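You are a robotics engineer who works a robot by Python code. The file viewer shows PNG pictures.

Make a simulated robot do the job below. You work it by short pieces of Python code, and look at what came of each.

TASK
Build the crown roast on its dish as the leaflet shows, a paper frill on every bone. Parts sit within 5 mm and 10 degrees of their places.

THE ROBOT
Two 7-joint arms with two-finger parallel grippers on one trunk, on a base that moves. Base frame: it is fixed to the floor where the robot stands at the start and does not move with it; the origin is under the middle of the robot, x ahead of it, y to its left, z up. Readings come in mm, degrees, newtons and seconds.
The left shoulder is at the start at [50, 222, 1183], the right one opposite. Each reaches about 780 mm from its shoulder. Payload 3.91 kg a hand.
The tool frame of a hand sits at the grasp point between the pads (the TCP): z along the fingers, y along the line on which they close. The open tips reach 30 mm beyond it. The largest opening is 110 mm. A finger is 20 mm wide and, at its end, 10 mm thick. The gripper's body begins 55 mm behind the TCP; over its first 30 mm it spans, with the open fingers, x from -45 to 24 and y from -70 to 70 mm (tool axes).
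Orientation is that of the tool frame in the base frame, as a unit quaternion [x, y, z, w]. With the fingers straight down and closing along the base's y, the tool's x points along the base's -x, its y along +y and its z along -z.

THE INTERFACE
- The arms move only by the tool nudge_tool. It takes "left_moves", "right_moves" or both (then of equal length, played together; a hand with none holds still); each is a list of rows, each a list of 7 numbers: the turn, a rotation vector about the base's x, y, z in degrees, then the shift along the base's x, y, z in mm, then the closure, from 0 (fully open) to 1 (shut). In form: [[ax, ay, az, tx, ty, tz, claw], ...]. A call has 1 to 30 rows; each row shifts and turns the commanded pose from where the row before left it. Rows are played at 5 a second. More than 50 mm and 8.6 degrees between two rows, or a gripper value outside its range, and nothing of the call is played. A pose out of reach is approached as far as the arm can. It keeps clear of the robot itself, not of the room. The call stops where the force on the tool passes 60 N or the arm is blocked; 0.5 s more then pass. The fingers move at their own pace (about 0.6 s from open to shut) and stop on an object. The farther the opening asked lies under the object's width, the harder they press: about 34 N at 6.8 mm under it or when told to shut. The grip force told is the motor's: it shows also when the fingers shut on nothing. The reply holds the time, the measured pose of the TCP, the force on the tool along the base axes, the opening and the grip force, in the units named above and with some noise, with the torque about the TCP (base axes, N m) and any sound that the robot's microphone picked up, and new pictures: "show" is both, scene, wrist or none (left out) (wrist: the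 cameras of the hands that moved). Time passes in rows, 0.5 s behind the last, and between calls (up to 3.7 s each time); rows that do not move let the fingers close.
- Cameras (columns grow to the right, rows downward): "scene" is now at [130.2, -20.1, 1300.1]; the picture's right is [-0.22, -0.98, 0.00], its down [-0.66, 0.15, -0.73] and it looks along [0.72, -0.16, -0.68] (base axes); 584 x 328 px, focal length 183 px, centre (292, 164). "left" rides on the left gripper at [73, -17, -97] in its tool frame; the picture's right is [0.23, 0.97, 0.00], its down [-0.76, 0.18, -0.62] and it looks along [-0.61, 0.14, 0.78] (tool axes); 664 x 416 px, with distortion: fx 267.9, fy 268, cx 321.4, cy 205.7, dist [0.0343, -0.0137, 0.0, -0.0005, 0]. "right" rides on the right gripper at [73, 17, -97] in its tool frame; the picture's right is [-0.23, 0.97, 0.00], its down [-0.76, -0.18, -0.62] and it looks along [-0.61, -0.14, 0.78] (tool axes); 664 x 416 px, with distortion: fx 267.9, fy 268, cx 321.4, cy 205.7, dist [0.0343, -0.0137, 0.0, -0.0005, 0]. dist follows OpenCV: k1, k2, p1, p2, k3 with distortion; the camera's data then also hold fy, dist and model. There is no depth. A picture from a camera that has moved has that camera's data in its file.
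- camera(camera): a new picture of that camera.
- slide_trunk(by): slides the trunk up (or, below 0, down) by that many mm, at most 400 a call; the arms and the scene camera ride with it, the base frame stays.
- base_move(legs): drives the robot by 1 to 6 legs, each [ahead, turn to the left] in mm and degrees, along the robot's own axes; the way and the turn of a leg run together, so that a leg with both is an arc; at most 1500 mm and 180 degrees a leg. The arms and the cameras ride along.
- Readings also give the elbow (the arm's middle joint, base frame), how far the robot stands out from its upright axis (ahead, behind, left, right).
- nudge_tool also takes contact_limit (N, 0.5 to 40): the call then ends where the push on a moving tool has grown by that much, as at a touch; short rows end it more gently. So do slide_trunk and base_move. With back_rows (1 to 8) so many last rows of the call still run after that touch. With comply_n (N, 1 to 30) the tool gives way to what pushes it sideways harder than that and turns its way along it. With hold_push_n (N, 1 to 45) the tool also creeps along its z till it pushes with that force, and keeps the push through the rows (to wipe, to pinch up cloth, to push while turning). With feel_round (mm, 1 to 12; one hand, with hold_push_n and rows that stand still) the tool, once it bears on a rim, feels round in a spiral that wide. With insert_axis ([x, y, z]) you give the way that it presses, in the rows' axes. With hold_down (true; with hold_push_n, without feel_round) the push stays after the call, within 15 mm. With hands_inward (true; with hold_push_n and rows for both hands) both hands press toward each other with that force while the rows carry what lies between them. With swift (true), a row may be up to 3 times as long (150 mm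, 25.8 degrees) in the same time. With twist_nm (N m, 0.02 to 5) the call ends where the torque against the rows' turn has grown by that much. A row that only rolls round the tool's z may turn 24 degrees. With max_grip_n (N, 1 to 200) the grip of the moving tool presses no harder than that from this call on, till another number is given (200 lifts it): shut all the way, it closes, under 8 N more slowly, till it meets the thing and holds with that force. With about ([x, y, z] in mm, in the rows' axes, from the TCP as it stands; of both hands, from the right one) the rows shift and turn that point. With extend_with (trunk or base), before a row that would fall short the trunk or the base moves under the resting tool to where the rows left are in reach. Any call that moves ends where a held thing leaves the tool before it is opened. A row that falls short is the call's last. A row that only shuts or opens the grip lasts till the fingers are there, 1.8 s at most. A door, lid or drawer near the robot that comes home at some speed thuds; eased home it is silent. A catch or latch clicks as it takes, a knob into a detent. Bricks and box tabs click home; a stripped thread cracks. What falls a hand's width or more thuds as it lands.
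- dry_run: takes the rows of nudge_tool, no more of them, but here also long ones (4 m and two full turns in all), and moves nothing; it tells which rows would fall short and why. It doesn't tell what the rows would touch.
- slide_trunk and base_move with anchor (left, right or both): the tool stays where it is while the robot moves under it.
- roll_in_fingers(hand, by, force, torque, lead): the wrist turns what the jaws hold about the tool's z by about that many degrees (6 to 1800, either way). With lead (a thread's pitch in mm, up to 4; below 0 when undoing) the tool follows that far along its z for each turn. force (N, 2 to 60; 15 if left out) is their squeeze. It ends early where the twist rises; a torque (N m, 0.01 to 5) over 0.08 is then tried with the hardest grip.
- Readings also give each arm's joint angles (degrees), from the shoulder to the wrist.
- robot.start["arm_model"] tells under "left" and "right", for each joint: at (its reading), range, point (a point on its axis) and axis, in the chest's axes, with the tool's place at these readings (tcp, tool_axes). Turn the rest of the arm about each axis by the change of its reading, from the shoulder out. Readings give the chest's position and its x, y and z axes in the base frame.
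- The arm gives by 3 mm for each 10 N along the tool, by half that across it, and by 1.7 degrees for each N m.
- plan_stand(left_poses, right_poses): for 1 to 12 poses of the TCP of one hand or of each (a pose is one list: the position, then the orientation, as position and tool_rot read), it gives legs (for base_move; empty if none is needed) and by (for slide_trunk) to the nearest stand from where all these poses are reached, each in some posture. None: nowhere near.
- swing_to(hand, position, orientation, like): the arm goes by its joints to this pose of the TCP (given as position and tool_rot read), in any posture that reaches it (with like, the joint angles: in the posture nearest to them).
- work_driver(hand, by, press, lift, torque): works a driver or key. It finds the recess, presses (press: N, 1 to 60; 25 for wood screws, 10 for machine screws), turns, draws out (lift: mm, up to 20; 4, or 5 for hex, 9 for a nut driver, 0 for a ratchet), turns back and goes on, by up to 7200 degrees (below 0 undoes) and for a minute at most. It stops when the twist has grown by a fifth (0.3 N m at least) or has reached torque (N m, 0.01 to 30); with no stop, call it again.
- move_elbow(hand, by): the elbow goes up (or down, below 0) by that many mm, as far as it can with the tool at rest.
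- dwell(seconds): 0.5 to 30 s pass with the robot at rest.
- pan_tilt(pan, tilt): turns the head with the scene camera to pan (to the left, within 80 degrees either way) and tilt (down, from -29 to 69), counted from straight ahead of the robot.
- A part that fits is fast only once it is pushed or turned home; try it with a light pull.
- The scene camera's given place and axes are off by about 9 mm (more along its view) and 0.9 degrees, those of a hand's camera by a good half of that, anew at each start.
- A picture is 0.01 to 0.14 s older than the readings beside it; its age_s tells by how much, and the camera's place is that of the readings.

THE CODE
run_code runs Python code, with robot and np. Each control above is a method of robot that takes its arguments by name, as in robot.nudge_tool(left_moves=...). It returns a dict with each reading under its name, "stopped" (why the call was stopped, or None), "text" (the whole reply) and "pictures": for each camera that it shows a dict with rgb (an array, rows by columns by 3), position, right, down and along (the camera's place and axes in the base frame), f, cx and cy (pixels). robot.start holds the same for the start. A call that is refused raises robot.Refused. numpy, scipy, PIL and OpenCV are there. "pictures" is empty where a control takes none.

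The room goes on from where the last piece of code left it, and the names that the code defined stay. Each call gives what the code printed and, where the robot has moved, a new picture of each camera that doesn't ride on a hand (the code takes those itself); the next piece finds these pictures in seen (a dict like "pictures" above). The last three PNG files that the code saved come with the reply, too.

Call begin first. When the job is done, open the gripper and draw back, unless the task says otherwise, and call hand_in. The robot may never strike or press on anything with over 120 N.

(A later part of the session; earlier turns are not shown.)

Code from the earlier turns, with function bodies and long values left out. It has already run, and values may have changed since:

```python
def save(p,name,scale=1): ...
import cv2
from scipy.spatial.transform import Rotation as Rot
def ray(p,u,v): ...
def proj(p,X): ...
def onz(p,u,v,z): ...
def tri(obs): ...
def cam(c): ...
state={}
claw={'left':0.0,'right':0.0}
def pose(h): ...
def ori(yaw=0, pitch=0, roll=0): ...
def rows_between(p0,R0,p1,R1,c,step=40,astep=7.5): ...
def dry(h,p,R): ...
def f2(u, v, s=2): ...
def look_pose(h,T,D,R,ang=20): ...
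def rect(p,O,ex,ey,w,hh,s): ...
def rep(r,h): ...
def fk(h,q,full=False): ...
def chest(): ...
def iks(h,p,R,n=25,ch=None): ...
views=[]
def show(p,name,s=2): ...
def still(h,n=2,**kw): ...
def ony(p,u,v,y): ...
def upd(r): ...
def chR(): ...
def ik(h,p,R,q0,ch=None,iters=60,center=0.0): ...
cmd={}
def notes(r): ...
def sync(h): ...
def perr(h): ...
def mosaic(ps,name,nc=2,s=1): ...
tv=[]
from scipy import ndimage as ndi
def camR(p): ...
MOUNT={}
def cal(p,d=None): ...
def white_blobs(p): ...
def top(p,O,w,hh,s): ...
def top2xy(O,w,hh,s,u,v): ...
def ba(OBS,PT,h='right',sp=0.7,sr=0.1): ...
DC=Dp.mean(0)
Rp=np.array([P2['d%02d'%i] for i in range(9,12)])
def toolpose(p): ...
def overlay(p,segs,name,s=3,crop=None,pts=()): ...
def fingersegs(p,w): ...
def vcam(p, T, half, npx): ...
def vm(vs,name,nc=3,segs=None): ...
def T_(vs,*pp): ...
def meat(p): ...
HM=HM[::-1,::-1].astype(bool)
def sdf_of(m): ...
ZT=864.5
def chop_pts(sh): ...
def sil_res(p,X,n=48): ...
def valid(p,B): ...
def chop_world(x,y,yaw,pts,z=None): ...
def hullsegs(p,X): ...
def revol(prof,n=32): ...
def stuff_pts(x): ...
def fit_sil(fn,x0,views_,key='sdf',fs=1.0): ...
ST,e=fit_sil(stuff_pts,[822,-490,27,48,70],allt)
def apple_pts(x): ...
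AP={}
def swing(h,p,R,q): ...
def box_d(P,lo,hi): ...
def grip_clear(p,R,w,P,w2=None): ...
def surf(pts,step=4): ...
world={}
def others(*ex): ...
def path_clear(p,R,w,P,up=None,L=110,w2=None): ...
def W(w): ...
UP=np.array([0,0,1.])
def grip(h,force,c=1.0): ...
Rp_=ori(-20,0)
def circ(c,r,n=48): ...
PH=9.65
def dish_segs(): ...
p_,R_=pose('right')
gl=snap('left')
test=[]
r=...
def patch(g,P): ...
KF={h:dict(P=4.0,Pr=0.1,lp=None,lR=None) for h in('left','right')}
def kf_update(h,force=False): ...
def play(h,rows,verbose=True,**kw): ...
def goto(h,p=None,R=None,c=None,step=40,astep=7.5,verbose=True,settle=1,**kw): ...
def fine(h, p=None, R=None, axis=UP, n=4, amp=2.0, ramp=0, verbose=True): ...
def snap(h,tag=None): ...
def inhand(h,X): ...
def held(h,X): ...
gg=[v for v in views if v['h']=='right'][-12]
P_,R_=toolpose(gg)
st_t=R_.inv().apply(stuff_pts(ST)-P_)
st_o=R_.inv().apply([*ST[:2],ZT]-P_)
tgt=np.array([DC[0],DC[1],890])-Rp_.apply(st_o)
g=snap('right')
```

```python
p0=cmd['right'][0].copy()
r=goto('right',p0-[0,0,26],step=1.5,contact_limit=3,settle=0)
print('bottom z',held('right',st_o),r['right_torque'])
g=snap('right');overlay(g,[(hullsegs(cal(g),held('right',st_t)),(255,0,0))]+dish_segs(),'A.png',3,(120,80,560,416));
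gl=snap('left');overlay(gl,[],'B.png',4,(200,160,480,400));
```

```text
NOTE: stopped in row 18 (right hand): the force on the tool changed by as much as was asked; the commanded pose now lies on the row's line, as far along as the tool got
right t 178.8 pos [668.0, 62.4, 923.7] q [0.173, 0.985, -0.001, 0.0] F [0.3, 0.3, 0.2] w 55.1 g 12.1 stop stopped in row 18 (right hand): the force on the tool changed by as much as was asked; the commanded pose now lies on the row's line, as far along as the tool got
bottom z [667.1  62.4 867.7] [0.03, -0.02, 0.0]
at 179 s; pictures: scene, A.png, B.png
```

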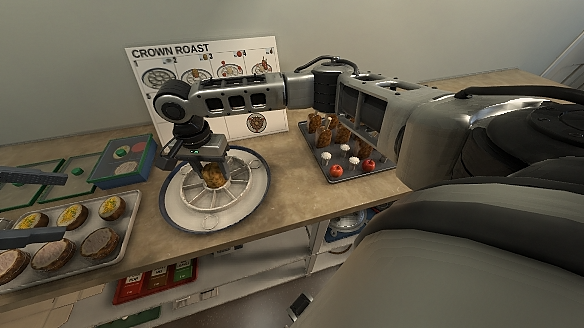

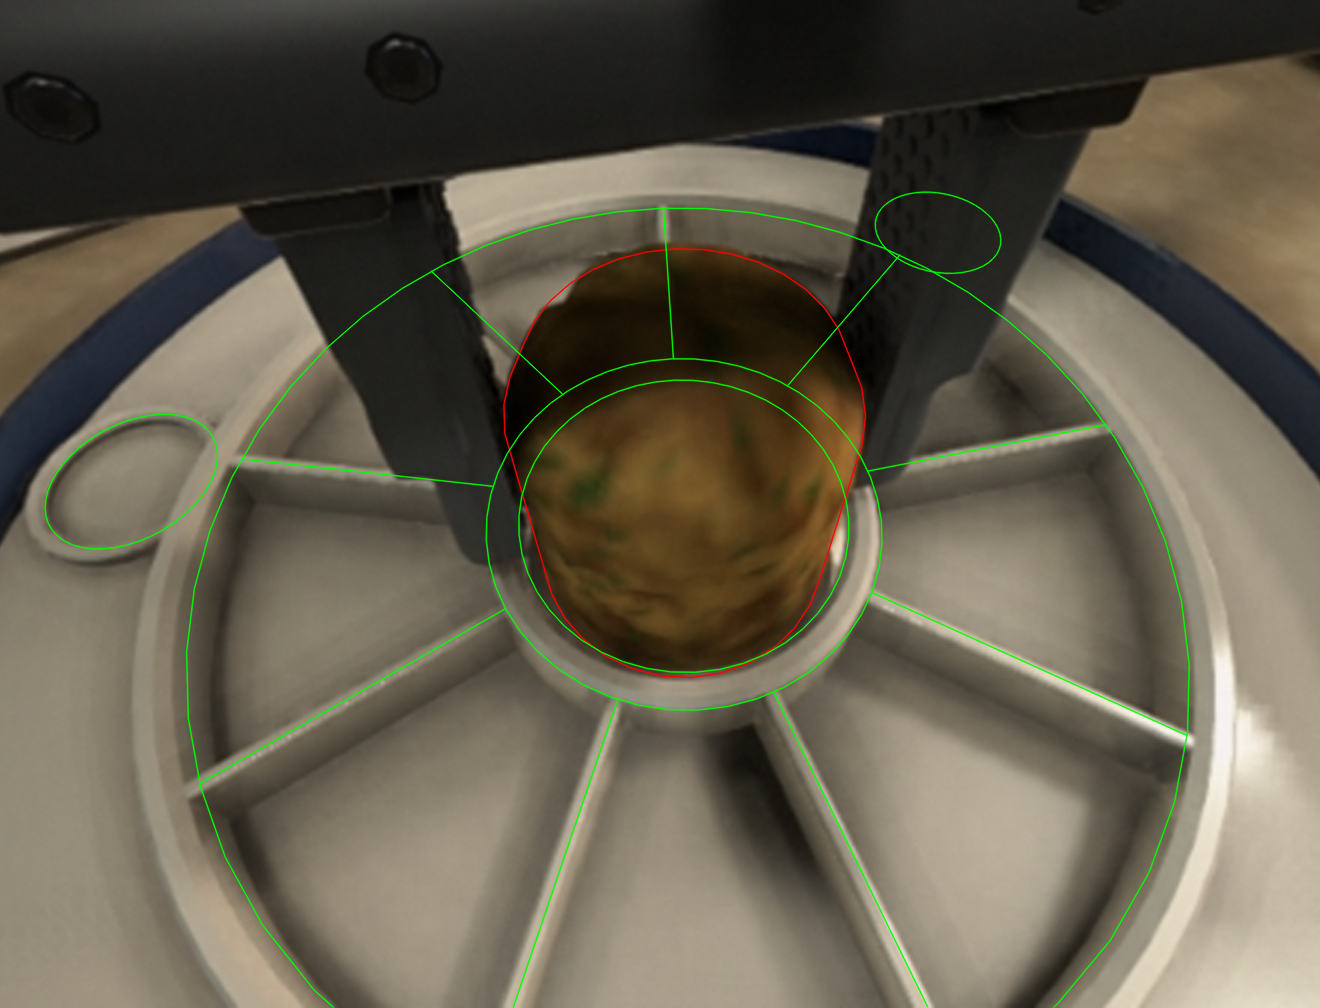

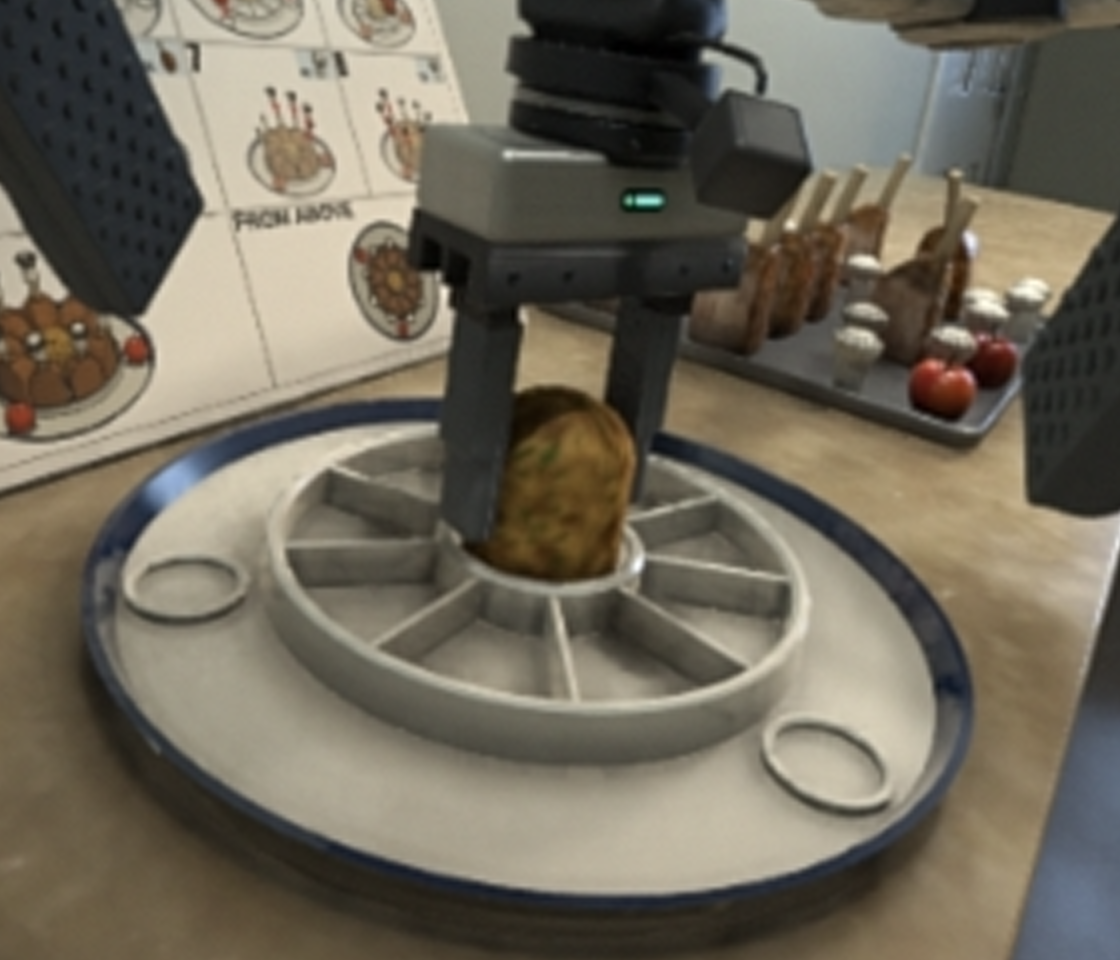

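```python
def openg(h,w):
    claw[h]=W(w);return play(h,[[0,0,0,0,0,0,claw[h]]]*3,False)
r=openg('right',74)
r=goto('right',cmd['right'][0]+[0,0,50],step=15)
r=goto('right',cmd['right'][0]+[0,0,80],step=30)
ZD=867.7
world['st']=surf(stuff_pts(np.r_[DC[:2],ST[2:]]))+[0,0,ZD-ZT]
def line(a,b,s=3): a=np.array(a,float);b=np.array(b,float);return a+(b-a)*np.linspace(0,1,int(np.linalg.norm(b-a)/s)+2)[:,None]
tr=[]
for ins,z in((0,874),(4,874),(8,866)):
    c=[[577+ins,-241-ins,z],[868-ins,-241-ins,z],[870-ins,-599+ins,z],[579+ins,-599+ins,z]]
    tr+=[line(c[i],c[(i+1)%4]) for i in range(4)]
world['tray']=np.vstack(tr)
dsh=[circ(DC,rr,180) for rr in(31,37,88,94)]+[circ([*DC[:2],884],147,240),circ([*DC[:2],877],141,240),circ([*DC[:2],876],94,180)]+[circ(a,rr,30) for a in Rp for rr in(15,18.5)]
world['dish']=np.vstack(dsh)
def search(center,tz,w,wobj,ex,yaws,pitches,rolls=(0,),top=6):
    P=others(*ex);out=[]
    for yaw in yaws:
        for pitch in pitches:
            for roll in rolls:
                R=ori(yaw,pitch,roll);p=np.array(center)-R.apply([0,0,tz])
                c=path_clear(p,R,w,P,w2=wobj);out.append((c.min(),yaw,pitch,roll,c))
    out.sort(key=lambda o:-o[0]+0.05*abs(o[2]))
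    return out[:top]
for k in AP:
    print(k)
    for o in search([*AP[k][:2],883],21,47,36,[k],range(-110,150,10),(-20,-10,0,10,20,30)): print('  ',o)
```

```text
right t 181.1 pos [668.8, 63.1, 974.4] q [0.173, 0.985, -0.001, 0.0] F [0.5, 0.1, 0.6] w 74.1 g 0.1 stop None
right t 182.4 pos [666.3, 62.1, 1052.6] q [0.173, 0.985, 0.0, 0.0] F [0.8, 0.2, -1.1] w 74.1 g 0.1 stop None
a1
   (np.float64(7.105427357601002e-15), -70, 0, 0, array([ 0. ,  0.5, 26.8, 57.6, 95.4]))
   (np.float64(7.105427357601002e-15), -20, 0, 0, array([  0. ,   7. ,  25.4,  53.9, 114.1]))
   (np.float64(7.105427357601002e-15), 20, 0, 0, array([ 0. ,  5.8, 37.7, 57.6, 99.3]))
   (np.float64(7.105427357601002e-15), 70, 0, 0, array([ 0. ,  1.2, 36.2, 53.9, 49.6]))
   (np.float64(7.105427357601002e-15), 140, 0, 0, array([ 0. ,  4.5, 52.5, 52.8, 19.5]))
   (np.float64(0.0), -110, 0, 0, array([ 0. ,  1.2, 36.2, 53.9, 65.1]))
a2
   (np.float64(0.003226325154685128), 110, -10, 0, array([ 0.2,  0. ,  8. , 28.8, 20.8]))
   (np.float64(0.9894392926196571), 10, 30, 0, array([  1. ,  10.3,  26.8,  58.9, 109.6]))
   (np.float64(0.2685400963496374), 10, 20, 0, array([  0.3,   6.4,  12.3,  43. , 106.3]))
   (np.float64(-0.10882110881825469), 100, -20, 0, array([ 0.6, -0.1, 15.9, 34.6, 27.1]))
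   (np.float64(-0.15409884404460072), -110, -20, 0, array([-0.2,  0.8,  0.8, 29.2, 15.4]))
   (np.float64(-0.05576029533614246), 0, 30, 0, array([ -0.1,   5.2,  29.2,  61. , 109.5]))
a3
   (np.float64(4.789947209917244), -100, 0, 0, array([ 8.4,  4.9,  4.8, 23.6,  6.4]))
   (np.float64(4.440901118368989), -110, 0, 0, array([ 7.9,  4.4, 11.7, 23.4,  6.5]))
   (np.float64(4.412663905525925), 70, 10, 0, array([ 7.9,  4.4,  6.1, 16.1, 16.8]))
   (np.float64(4.063924428767493), -110, -10, 0, array([ 7.9,  4.4,  4.1, 16.1, 15.1]))
   (np.float64(2.5971189345498047), 60, 10, 0, array([ 6.2,  2.6,  4.8, 14.5, 29.1]))
   (np.float64(2.4277587984790365), -100, -10, 0, array([ 6.2,  2.4,  8.2, 17.1, 13.9]))
at 182 s; pictures: scene
```

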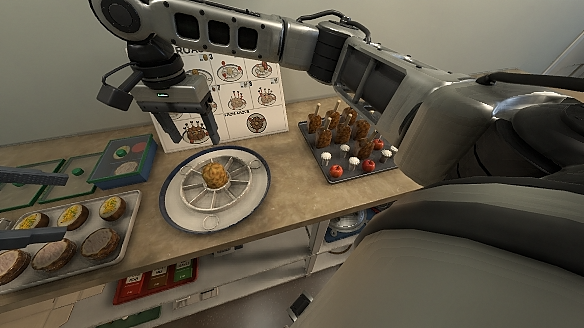

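```python
av=[]
r=goto('right',[600,-150,1060],ori(0,10),c=0)
for p,R in [([590,-290,1000],ori(0,10)),([560,-350,965],ori(0,35)),([575,-340,1030],ori(-60,5)),([610,-440,1040],ori(10,10)),([640,-440,1040],ori(80,0))]:
    if p[2]>1020: goto('right',cmd['right'][0]*[1,1,0]+[0,0,1040],verbose=False)
    print(grip_clear(np.array(p,float),R,110,others()).min())
    r=goto('right',p,R,verbose=False);fine('right',n=2,ramp=2);av.append(snap('right'))
ims=[overlay(p,[hullsegs(cal(p),apple_pts(np.r_[a[:2],883,18.5,18.5])) for a in AP.values()]+[(world['tray'][world['tray'][:,2]>870][:440],(0,0,255))],None,2,(120,120,600,416)) for p in av]
mosaic(ims,'A.png')
```

```text
right t 184.3 pos [597.8, -151.0, 1059.4] q [0.001, 0.996, -0.001, 0.087] F [-0.7, 0.2, -0.1] w 110.2 g 0.1 stop None
26.66097131761088
fine: est-target [0.0, 0.0, 0.0] sd 0.26 read-est [ 1.5 -1.4  0.7] [0.1 0.  0.1]
43.851674577772584
  NOTE: right hand out of reach, approached as far as the arm can: row 1 (row 1: joint 4 at its end (1 is at the shoulder); short by 5.0 mm and 2.0 degrees)
right t 188.9 pos [586.3, -302.3, 993.7] q [-0.001, 0.992, 0.0, 0.127] F [-0.5, 0.0, 0.1] w 110.2 g 0.0 stop None
fine: est-target [0.0, 0.0, 0.0] sd 0.38 read-est [1.  1.2 1.1] [0.1 0.  0. ]
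49.550853520914806
fine: est-target [0.0, 0.0, 0.0] sd 0.26 read-est [-0.3 -0.1 -0.9] [ 0.  -0.   0.1]
30.335847275920806
fine: est-target [0.0, 0.0, 0.0] sd 0.26 read-est [ 1.   0.  -1.8] [ 0.1 -0.   0. ]
33.21148425543993
fine: est-target [0.0, 0.0, 0.0] sd 0.26 read-est [-1.5 -0.1  0.9] [ 0.  -0.1 -0.2]
at 208 s; pictures: scene, A.png
```

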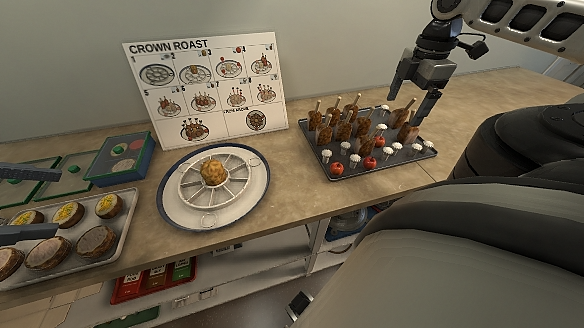

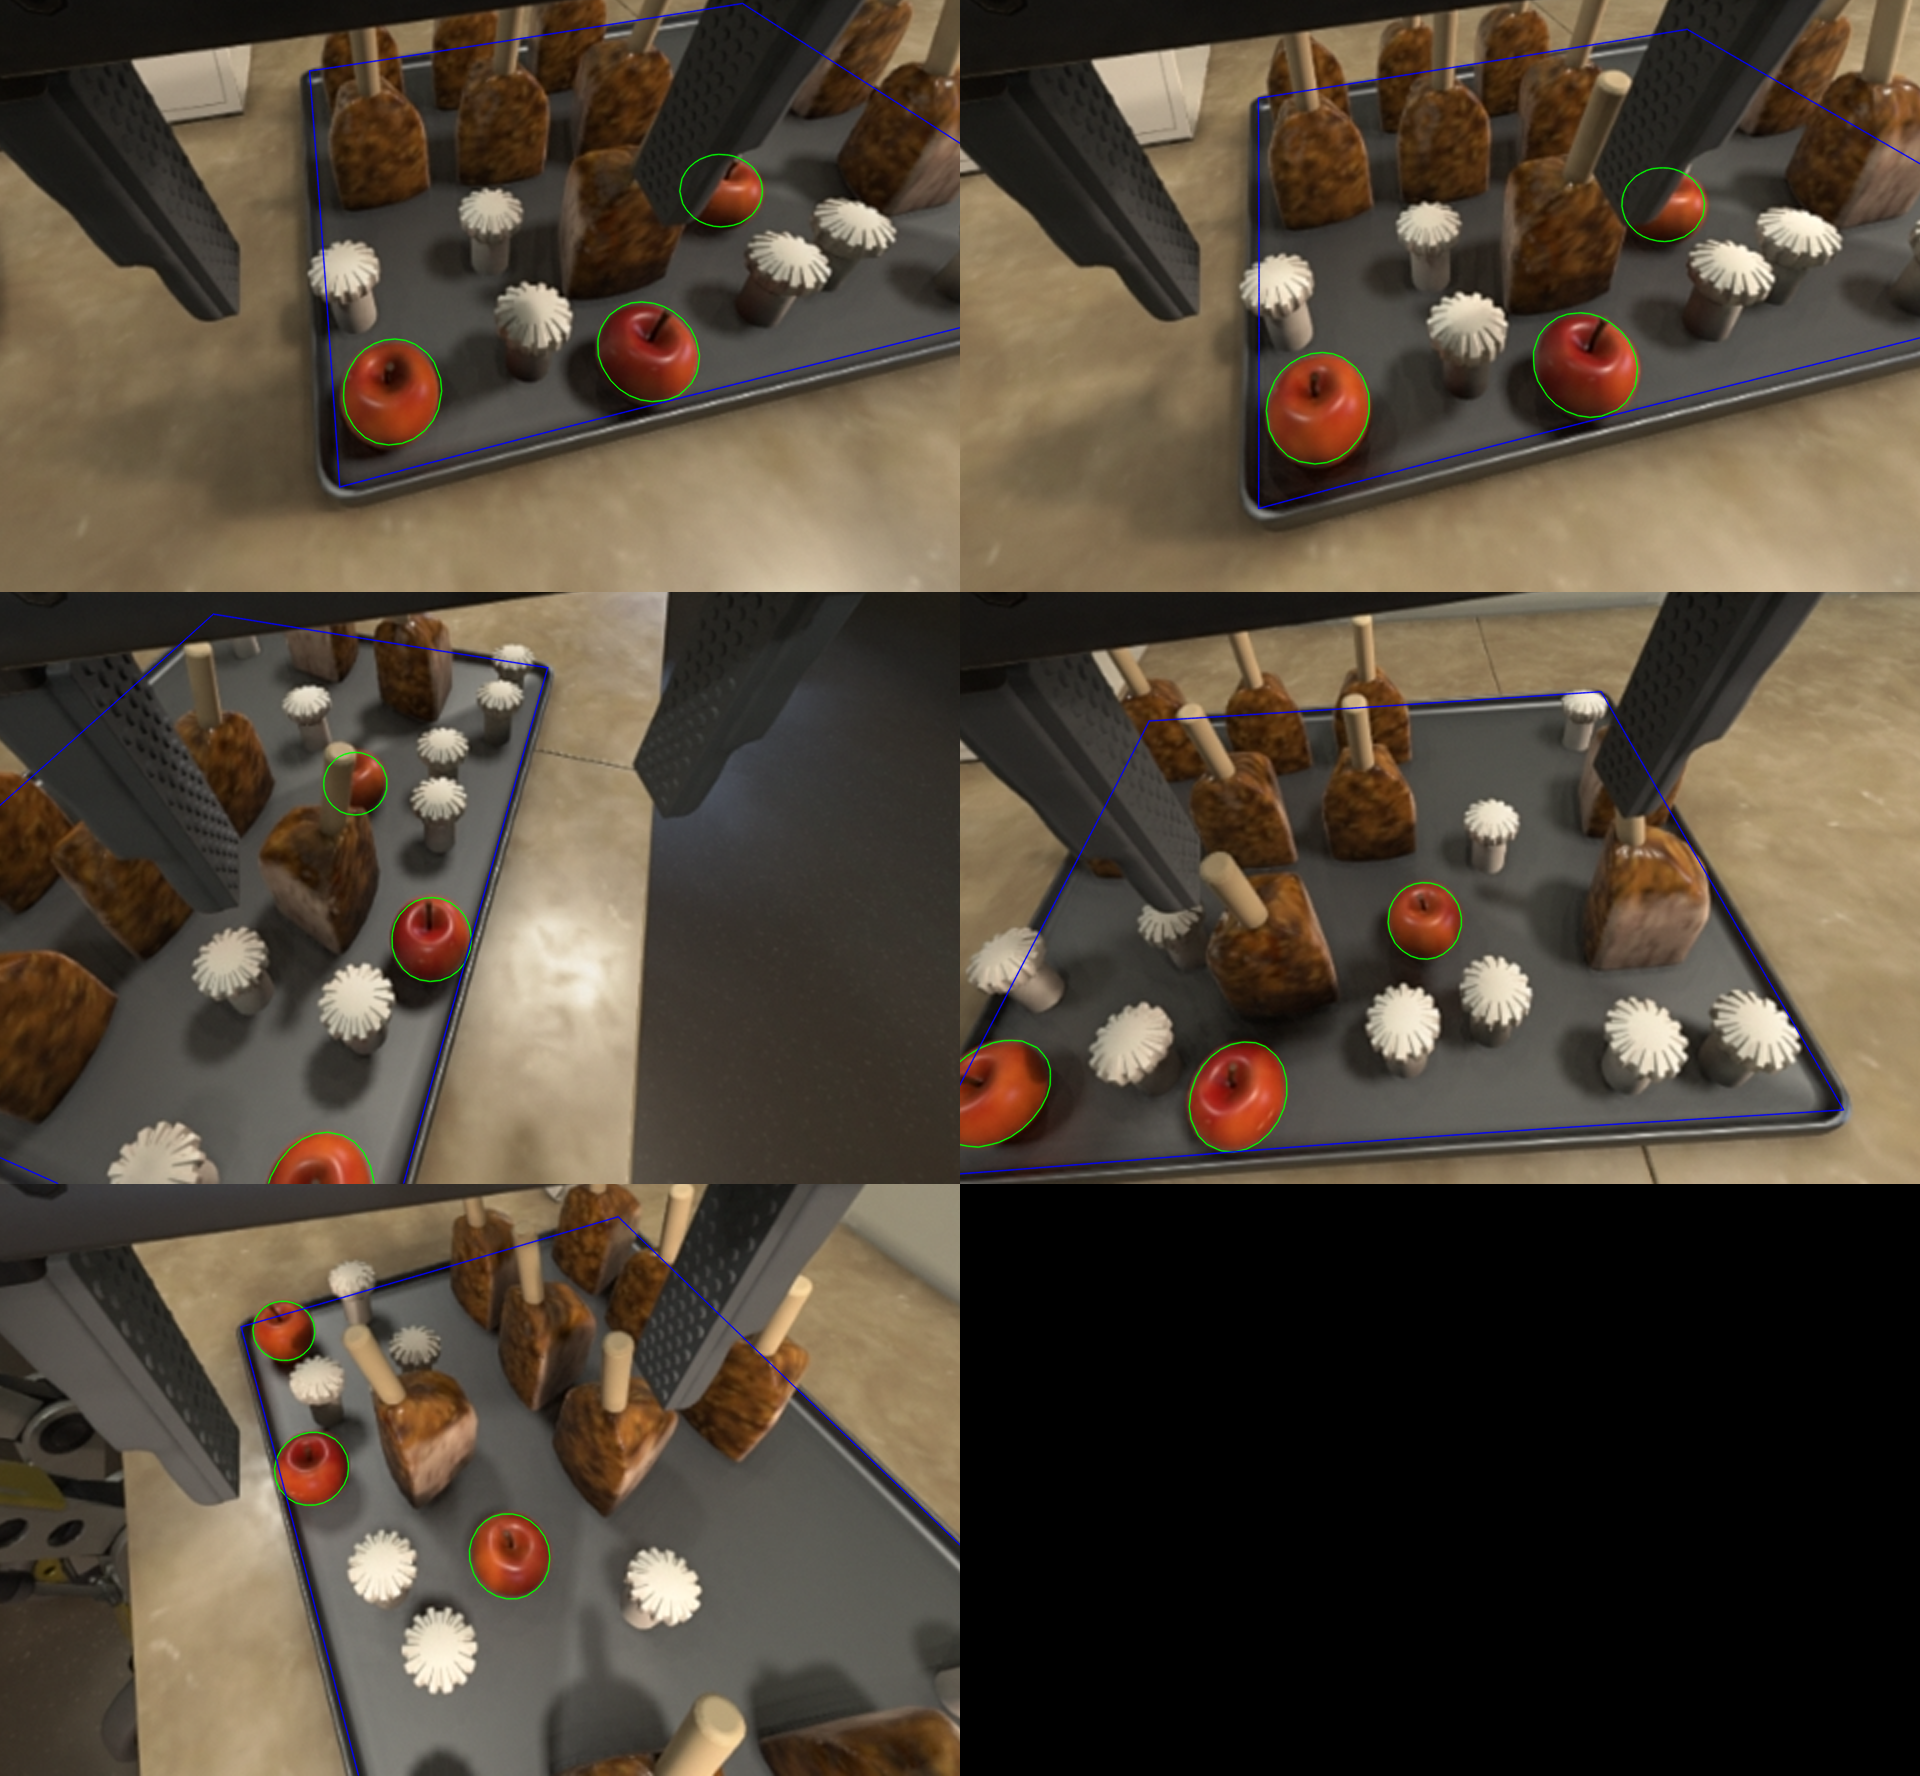

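```python
tr=[]
for ins,z in((0,869.5),(3,869.5),(7,865)):
    c=[[572+ins,-237-ins,z],[868-ins,-237-ins,z],[870-ins,-600+ins,z],[574+ins,-600+ins,z]]
    tr+=[line(c[i],c[(i+1)%4]) for i in range(4)]
world['tray']=np.vstack(tr)
for p in av:
    im=p['rgb'].astype(np.float32)+4
    p['asdf']=sdf_of(np.clip(((im[...,0]-im[...,1]*1.5)-22)/20,-1,1)+0.6);p['calv']=cal(p);p['hm']=ndi.binary_dilation(HM,iterations=3)
for k in AP:
    x,e=fit_sil(apple_pts,AP[k],av+tv,'asdf');print(k,x,e);AP[k]=x
def reach(p,R):
    yaw=np.degrees(np.arctan2(*(-R.apply([1,0,0]))[1::-1]))
    best=None
    for yy in(yaw,yaw+360):
        az=np.degrees(np.arctan2(p[1]+224,p[0]-333))
        q0=[80,60-az*0.8,-80,90,88,-88,np.clip(50+az*0.9-yy,-170,170)]
        q,e,m,el=ik('right',p,R,q0,iters=40,center=0.2)
        if e<1 and(best is None or m>best[1]): best=(q,m,yy)
    return best
for k in AP:
    print(k)
    for o in search([*AP[k][:2],883],22,47,36,[k],range(-110,150,10),(-20,-10,0,10,15,20,25,30),top=7):
        R=ori(*o[1:4]);p=np.array([*AP[k][:2],883])-R.apply([0,0,22]);print('  ',o[1:],reach(p,R),(reach(p-R.apply([0,0,70]),R) or [0,None])[1])
```

```text
a1 [ 601.8 -264.6  883.4   17.9   19.5] 0.7552275095524831
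a2 [ 594.5 -364.4  884.5   17.9   16.6] 0.7317219253557777
a3 [ 667.6 -443.8  886.2   17.5   14.4] 0.4760215125593056
a1
   (-20, 0, 0, array([  5.5,   7.2,  25.5,  54.3, 115. ])) (array([ 58.2,  96.3, -78.4, 130.1,  79.4, -72.6,  81.5]), np.float64(13.896006749676474), np.float64(-20.0)) 11.430522250471512
   (20, 0, 0, array([  5.5,   6. ,  37.8,  58.4, 100.4])) (array([ 58.2,  96.3, -78.3, 130.1,  79.4, -72.6,  41.5]), np.float64(13.894053405289412), np.float64(20.0)) 11.428510506061855
   (-30, 0, 0, array([  5.5,  11.2,  30.2,  51.8, 113.2])) (array([ 58.3,  96.3, -78.4, 130.1,  79.4, -72.7,  91.5]), np.float64(13.896489278705957), np.float64(-29.999999999999996)) 11.431020248685002
   (0, 0, 0, array([  5.5,   6.2,  35.4,  65.7, 108. ])) (array([ 58.2,  96.3, -78.3, 130.1,  79.4, -72.6,  61.5]), np.float64(13.895004082921957), np.float64(-0.0)) 11.429489110470996
   (10, 0, 0, array([  5.5,   7.1,  38.4,  64.8, 104.1])) (array([ 58.2,  96.3, -78.3, 130.1,  79.4, -72.6,  51.5]), np.float64(13.894514711482799), np.float64(9.999999999999998)) 11.428985295436263
   (40, 0, 0, array([ 5.5,  7.5, 30.2, 53.2, 88.9])) (array([ 58.2,  96.3, -78.3, 130.1,  79.4, -72.6,  21.5]), np.float64(13.893269990355918), np.float64(40.0)) 11.427704345522955
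   (50, 0, 0, array([ 5.5, 12.4, 26.3, 53.4, 78.6])) (array([ 58.2,  96.3, -78.3, 130.1,  79.4, -72.6,  11.5]), np.float64(13.89297174204657), np.float64(50.00000000000001)) 11.427397459521046
a2
   (10, 20, 0, array([  3.5,   7.2,  12.4,  43.9, 106.6])) (array([ 54.1, 123.4, -93.1, 135. ,  62.4, -36.6,  42.5]), np.float64(9.012152000924033), np.float64(10.000000000000002)) 2.5048211592776113
   (10, 15, 0, array([ 3. ,  5.3,  5.5, 37.5, 98.1])) (array([ 55.1, 121.1, -90.3, 132.9,  70.8, -43.2,  37.1]), np.float64(11.064980529963947), np.float64(10.000000000000002)) 5.48169825216857
   (20, 30, 0, array([  3.5,  15.1,  23.8,  56.9, 105.9])) (array([  56.3,  127.8, -102.3,  134.6,   53. ,  -20.3,   35. ]), np.float64(9.437297617027582), np.float64(20.000000000000004)) 2.575977318119044
   (10, 25, 0, array([  3.2,   9.2,  19.7,  51.5, 113.3])) (array([ 54.5, 125.2, -97.2, 136.6,  51.2, -31. ,  50. ]), np.float64(7.389856356986229), np.float64(10.0)) 0.10431308473550871
   (20, 20, 0, array([  2.8,  12.5,   9.2,  41.8, 103.9])) (array([ 54.3, 124.1, -93.5, 132.9,  70.9, -33.5,  24.4]), np.float64(11.135136539610386), np.float64(20.000000000000004)) 5.581938058991824
   (10, 30, 0, array([  3.3,  11.2,  27.1,  59.9, 110.8])) (array([  57.4,  126.9, -103. ,  137.8,   38.1,  -27.2,   58.2]), np.float64(6.23824571420235), np.float64(10.0)) None
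   (20, 25, 0, array([  3. ,  14.7,  16.4,  48.9, 105.5])) (array([ 53.7, 126.1, -97. , 133.9,  63.1, -25.9,  29.1]), np.float64(10.060444263116665), np.float64(19.999999999999996)) 4.031552151950507
a3
   (-100, 0, 0, array([ 8.6,  5.3,  5. , 24.5,  7.4])) (array([ 59.2, 106.2, -82.9,  99.6,  94.8, -66.3, 118.6]), np.float64(40.780917693502616), np.float64(-100.0)) 35.7940563079689
   (-110, 0, 0, array([ 8.1,  4.8, 11.8, 24.4,  7.5])) (array([ 58.9, 106.2, -82.8,  99.6,  94.9, -66.3, 128.5]), np.float64(40.772611135656106), np.float64(-109.99999999999999)) 35.93041822253983
   (70, 10, 0, array([ 8.1,  4.6,  6.5, 17. , 16.7])) (array([ 64.8, 109.2, -89.6,  96.7, 105.6, -60.8, -62.5]), np.float64(37.78924440964397), np.float64(430.0)) 33.09623024380416
   (70, 15, 0, array([ 8.1,  4.6, 13.6,  8.6, 16.7])) (array([ 67.4, 110.3, -92.9,  94.8, 111.6, -59. , -68.6]), np.float64(36.692571540508396), np.float64(430.0)) 31.609882949097525
   (-110, -10, 0, array([ 8.1,  4.6,  3.9, 17. , 16.1])) (array([ 61.9, 109.2, -87.8,  96.7, 106.5, -59.9, 117.2]), np.float64(37.77179768528114), np.float64(-110.0)) 32.90818035725219
   (70, 20, 0, array([ 7.3,  4.1,  5.1,  3.9, 17.2])) (array([ 71.2, 111.2, -96.9,  92.7, 117.5, -58.3, -74.8]), np.float64(35.817936663266735), np.float64(430.0)) 30.475576788720716
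   (60, 10, 0, array([ 6.3,  2.8,  5.1, 15.3, 28.9])) (array([ 64.7, 110.2, -89.8,  98.4, 104.1, -58.8, -51.3]), np.float64(36.844635478585516), np.float64(420.0)) 31.719857506609856
at 208 s; pictures: none, as the robot has not moved
```

```python
def descend(h,axis,dist,lim=3,step=1.5):
    p0,R0=cmd[h];axis=np.array(axis,float);P0=KF[h]['P'];Pr=KF[h]['Pr']
    n=int(np.ceil(dist/step));r=upd(robot.nudge_tool(**{h+'_moves':[[0,0,0,*map(float,axis*dist/n),float(claw[h])]]*n},contact_limit=lim))
    nt=notes(r)
    if r['stopped'] or any('out of reach' in l for l in nt):
        g=robot.camera(camera=h)['pictures'][h];g['h']=h
        pm=(pose(h)[0]+toolpose(g)[0])/2;s=float((pm-p0)@axis);cmd[h]=(p0+axis*s,R0);KF[h]['P']=P0+0.3
        print('  touched after',round(s,1),'of',dist,'side dev',pm-cmd[h][0],'F',r[h+'_force'],'T',r[h+'_torque']);r['went']=s
    else:
        cmd[h]=(p0+axis*dist,R0);r['went']=dist;print('  no touch in',dist,'F',r[h+'_force'],'T',r[h+'_torque'])
    return r
def route(h,p,R,yaw0,yaw1,**kw):
    # go with a turn the long way round if need be
    p0,R0=cmd[h];dy=yaw1-yaw0
    Rz=Rot.from_euler('z',dy,degrees=True);rest=(Rz.inv()*R*R0.inv()).as_rotvec()
    n=max(1,int(np.ceil(max(np.linalg.norm(np.array(p)-p0)/kw.get('step',35),(abs(dy)+np.degrees(np.linalg.norm(rest)))/kw.get('astep',7.5)))))
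    Rs=[Rot.from_euler('z',dy*i/n,degrees=True)*Rot.from_rotvec(rest*i/n)*R0 for i in range(n+1)]
    rows=[[*(Rs[i+1]*Rs[i].inv()).as_rotvec(degrees=True),*((np.array(p)-p0)/n),claw[h]] for i in range(n)]+[[0,0,0,0,0,0,claw[h]]]
    return play(h,rows,kw.get('verbose',True))
def chk(r):
    if r['bad']: raise RuntimeError('move fell short or was stopped')
    return r
APZ=882.5
def pick_apple(k,R,back=45):
    global ap_o
    c=np.array([*AP[k][:2],APZ]);ax=-R.apply([0,0,1.]);p=c+ax*22
    pre=p+ax*back
    chk(goto('right',[*pre[:2],1050],R,c=W(48),verbose=False))
    chk(goto('right',pre,R,step=18,verbose=False));fine('right',pre,R,axis=ax,n=3,ramp=1.5)
    g=snap('right');overlay(g,[hullsegs(cal(g),apple_pts(np.r_[c,18.5,17.5]))]+fingersegs(g,g['w']),'A.png',2,(160,100,520,380))
    r=descend('right',-ax,back,lim=2.5,step=4)
    if r['stopped']: raise RuntimeError('touch')
    goto('right',p,R,verbose=False)
    grip('right',10);ap_o=inhand('right',c);ap_o[1]=0;print(ap_o)
    g=snap('right');overlay(g,[hullsegs(cal(g),apple_pts(np.r_[c,18.5,17.5]))],'B.png',3,(200,100,480,340))
    chk(goto('right',pre,step=10,verbose=False));chk(goto('right',[*pre[:2],1045],step=20))
def hover_apple(i,R,y0,y1):
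    c=np.array([*Rp[i][:2],APZ-ZT+ZD+10]);p=c-R.apply(ap_o)
    chk(route('right',[*p[:2],1030],R,y0,y1))
    chk(goto('right',p+[0,0,10],R,step=20,verbose=False));fine('right',p,R,n=3,ramp=1.5)
    g=snap('right');overlay(g,[(hullsegs(cal(g),apple_pts(np.r_[held('right',ap_o),18.5,17.5])),(0,0,255))]+dish_segs(),'C.png',3,(200,100,480,340))
for i,R in((2,ori(-10)),(1,ori(110,20)),(0,ori(50))):
    p=np.array([*Rp[i][:2],APZ+3.2])-R.apply([0,0,22]);print(grip_clear(p,R,48,others(),36),reach(p,R))
pick_apple('a1',ori(0,0))
hover_apple(2,ori(-10),0,-10)
```

```text
[  5.   25.6  58.3  97.  112.5] (array([ 81.5,  23.7, -95.1, 105.9,  80.1, -84.1, 118.7]), np.float64(30.942971378325424), np.float64(-9.999999999999998))
[  2.7  18.9  68.2 118.   66.5] (array([ 67. ,  56.4, -75.7,  95.8,  92. , -72.7, -48.9]), np.float64(42.32466287261552), np.float64(470.0))
[ 5.3 25.9 76.7 97.3 60.2] (array([ 80.1,   4.4, -85.5,  42.9,  80.6, -85.3,  14.1]), np.float64(27.381142509087717), np.float64(50.00000000000001))
fine: est-target [0.0, 0.0, 0.0] sd 0.25 read-est [ 0.1 -0.9  0. ] [0.1 0.1 0.1]
  no touch in 45 F [0.4, -0.1, -0.6] T [-0.03, 0.03, -0.04]
right t 220.8 pos [602.0, -265.0, 904.8] q [-0.001, 1.0, 0.001, -0.001] F [-0.5, 0.3, 0.9] w 34.7 g 8.9 stop None
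[ 0.1  0.  22.1]
right t 223.5 pos [600.2, -262.7, 1045.0] q [-0.001, 1.0, 0.001, -0.001] F [0.4, 0.7, -0.1] w 34.7 g 9.8 stop None
right t 226.2 pos [554.2, 82.6, 1031.3] q [0.086, 0.996, -0.001, 0.002] F [-0.2, 0.5, -0.1] w 34.7 g 9.3 stop None
fine: est-target [-0.07, 0.04, 0.17] sd 0.24 read-est [ 0.1 -0.   0.6] [-0.  0.  0.]
at 230 s; pictures: scene, A.png, B.png, C.png
```

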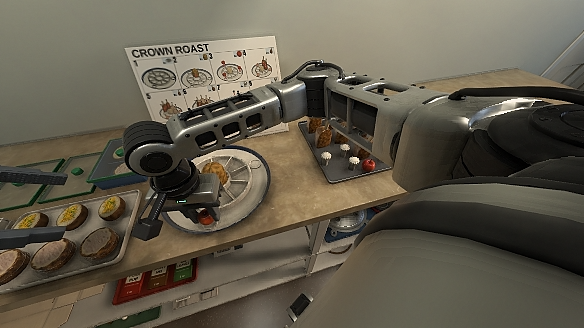

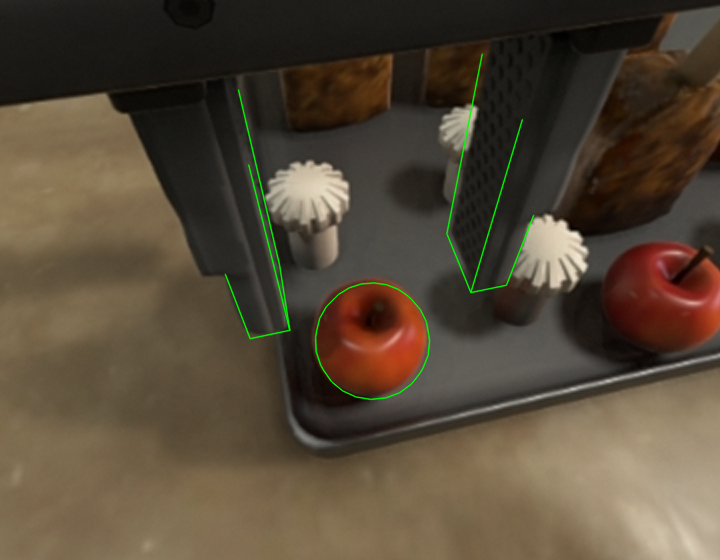

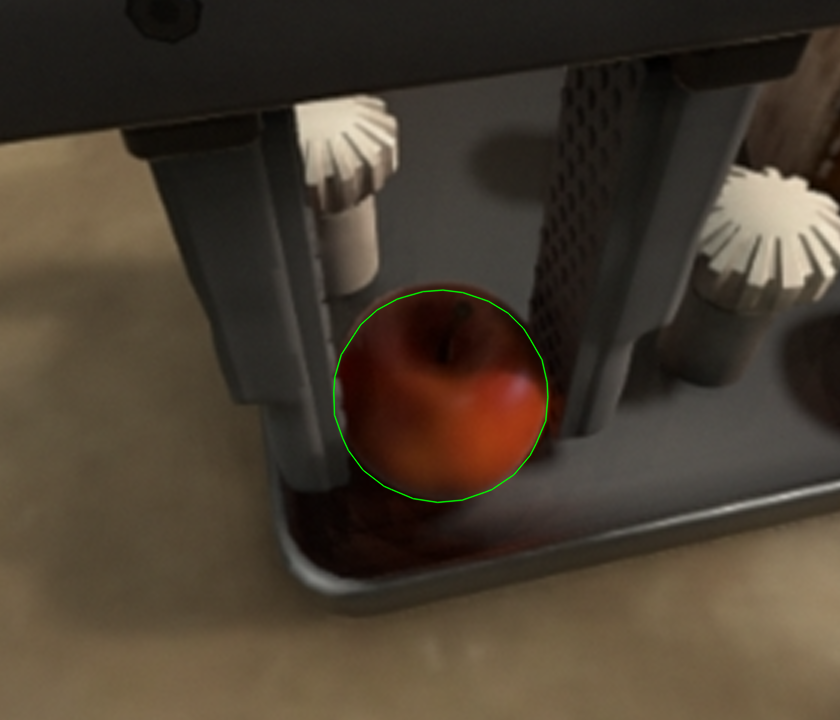

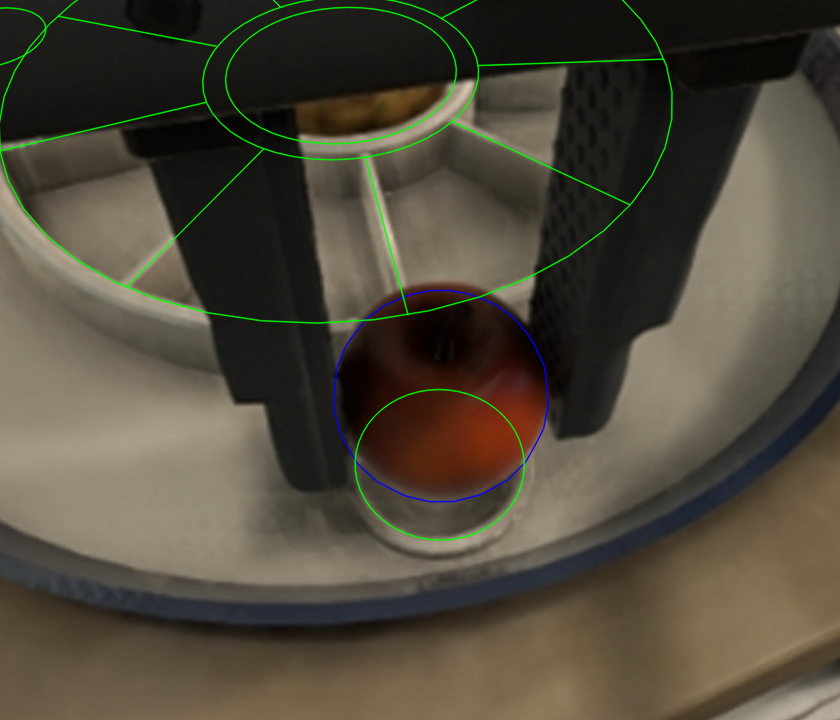

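```python
def drop_apple(k,i):
    R=cmd['right'][1];ax=-R.apply([0,0,1.])
    r=descend('right',-UP,14,lim=2,step=1.2);print('centre z',held('right',ap_o))
    if not r['stopped'] or abs(r['went']-10)>3: raise RuntimeError('unexpected height')
    openg('right',46)
    chk(goto('right',cmd['right'][0]+ax*40,step=10,verbose=False))
    world[k]=apple_pts(np.r_[Rp[i][:2],887,18.5,18.5])
    g=snap('right');overlay(g,dish_segs()+[(hullsegs(cal(g),world[k]),(0,0,255))],'A.png',3,(200,140,480,380))
    chk(goto('right',cmd['right'][0]*[1,1,0]+[0,0,1045],step=30,verbose=False))
    gl=snap('left');overlay(gl,[],'B.png',4,(200,200,480,400))
drop_apple('a1',2)
```

```text
NOTE: stopped in row 9 (right hand): the force on the tool changed by as much as was asked; the commanded pose now lies on the row's line, as far along as the tool got
  touched after 9.3 of 14 side dev [-1.8 -0.2  0. ] F [-1.1, -0.7, 0.5] T [0.03, -0.01, 0.01]
centre z [553.3  82.7 886.6]
at 236 s; pictures: scene, A.png, B.png
```

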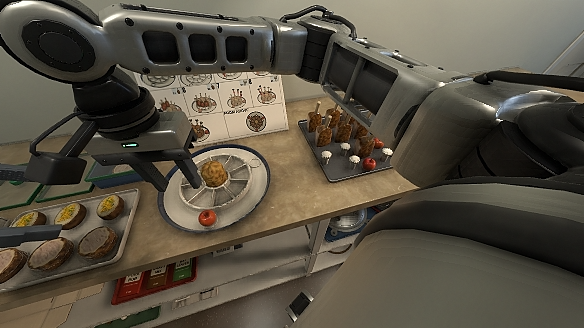

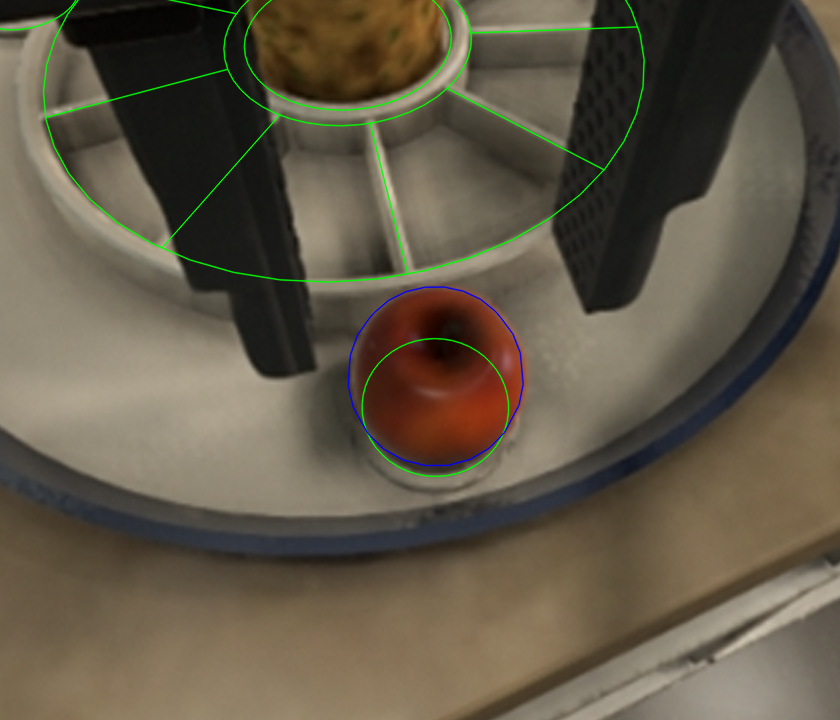

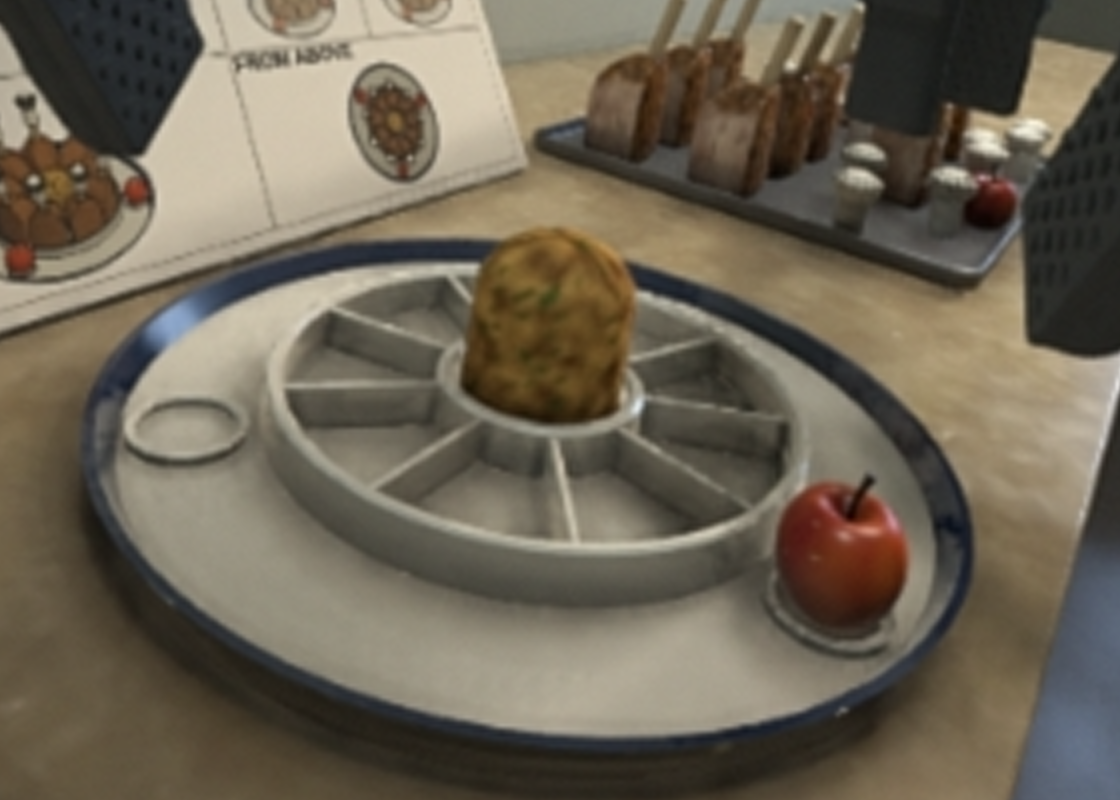

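```python
APZ=883.0
R=ori(14,20);c=np.array([*AP['a2'][:2],APZ]);p=c-R.apply([0,0,22]);pre=p-R.apply([0,0,45])
print(path_clear(p,R,48,others('a2'),L=48,w2=36),path_clear(pre,R,48,others('a2'),up=UP))
chk(goto('right',[620,-200,1050],ori(0,5),verbose=False))
pick_apple('a2',R)
chk(goto('right',[640,-250,1050],R,verbose=False))
hover_apple(1,ori(110,20),14,110)
```

```text
[  5.    9.3  11.3  43.1 105.6] [ 23.9  35.6  38.4  87.2 124. ]
fine: est-target [0.0, 0.0, 0.0] sd 0.25 read-est [-0.2 -0.7  0.9] [0.1 0.2 0. ]
  no touch in 45 F [-1.1, 0.2, 0.2] T [-0.01, -0.01, 0.01]
right t 250.0 pos [584.6, -366.3, 904.8] q [-0.12, 0.978, 0.022, 0.171] F [0.2, -0.3, 0.2] w 35.0 g 6.6 stop None
[-0.3  0.  22.5]
right t 252.9 pos [570.9, -369.7, 1044.1] q [-0.12, 0.978, 0.022, 0.171] F [0.1, -0.2, -0.4] w 35.0 g 5.4 stop None
right t 257.5 pos [709.1, -52.4, 1031.0] q [0.807, -0.564, -0.142, -0.101] F [-0.2, -0.3, -0.4] w 35.0 g 6.0 stop None
fine: est-target [-0.01, -0.08, 0.23] sd 0.24 read-est [-0.4  0.1  0.8] [-0.2  0.1  0. ]
at 262 s; pictures: scene, A.png, B.png, C.png
```

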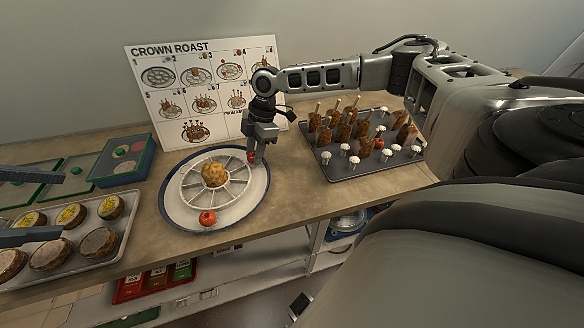

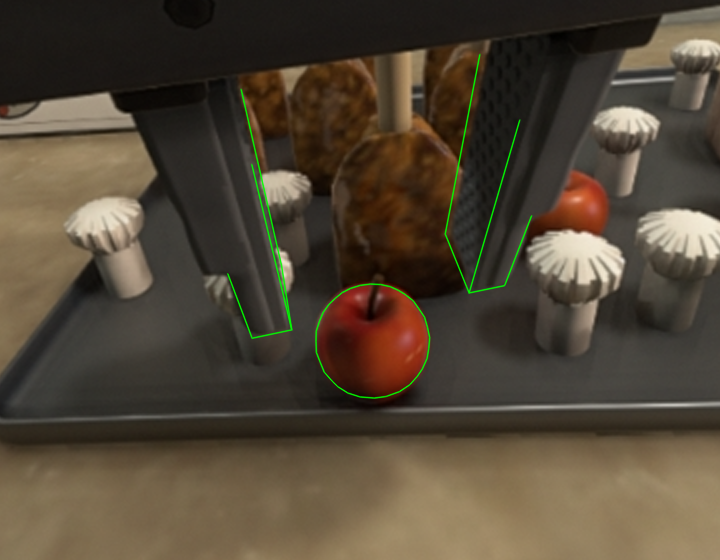

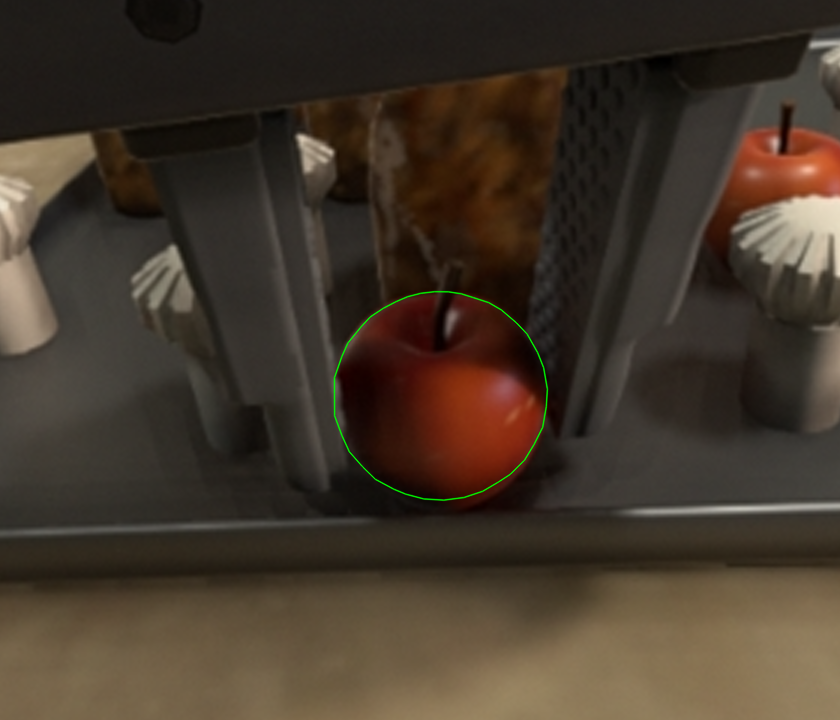

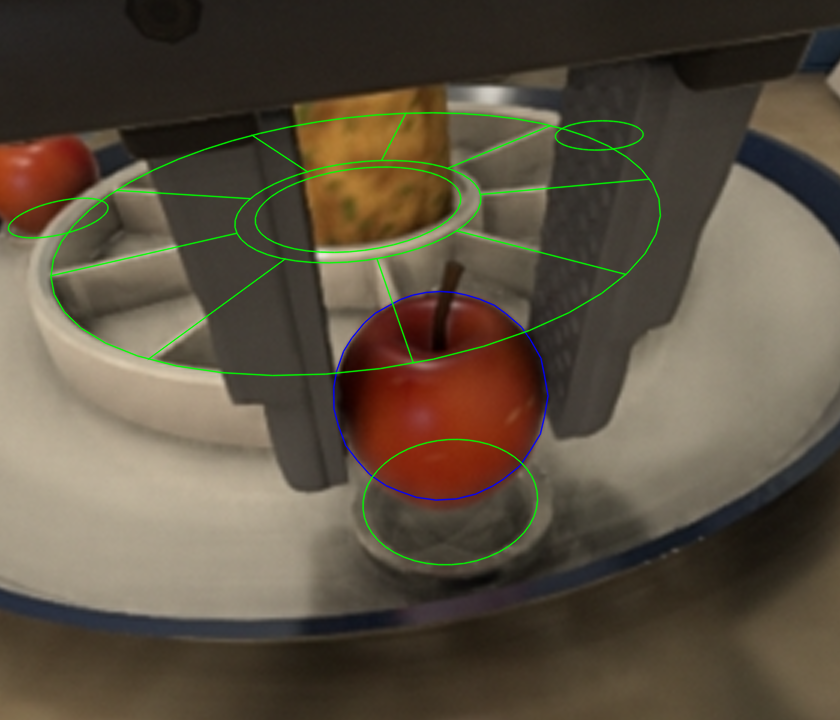

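```python
drop_apple('a2',1)
R=ori(-105,0);c=np.array([*AP['a3'][:2],APZ]);p=c-R.apply([0,0,22])
print(path_clear(p,R,46,others('a3'),L=150,w2=36))
for y in(-100,-103,-106,-109): print(y,path_clear(p,ori(y),46,others('a3'),L=150,w2=36))
```

```text
NOTE: stopped in row 9 (right hand): the force on the tool changed by as much as was asked; the commanded pose now lies on the row's line, as far along as the tool got
  touched after 7.6 of 14 side dev [ 1.1 -0.8  0. ] F [0.1, 1.1, 0.7] T [0.0, 0.0, 0.0]
centre z [706.5 -47.  888.8]
[ 9.   5.7  8.6 24.4  7.4]
-100 [ 9.1  5.8  5.  24.5  7.4]
-103 [ 9.1  5.8  7.2 24.4  7.4]
-106 [ 8.9  5.6  9.3 24.4  7.4]
-109 [ 8.7  5.4 11.2 24.4  7.5]
at 268 s; pictures: scene, A.png, B.png
```

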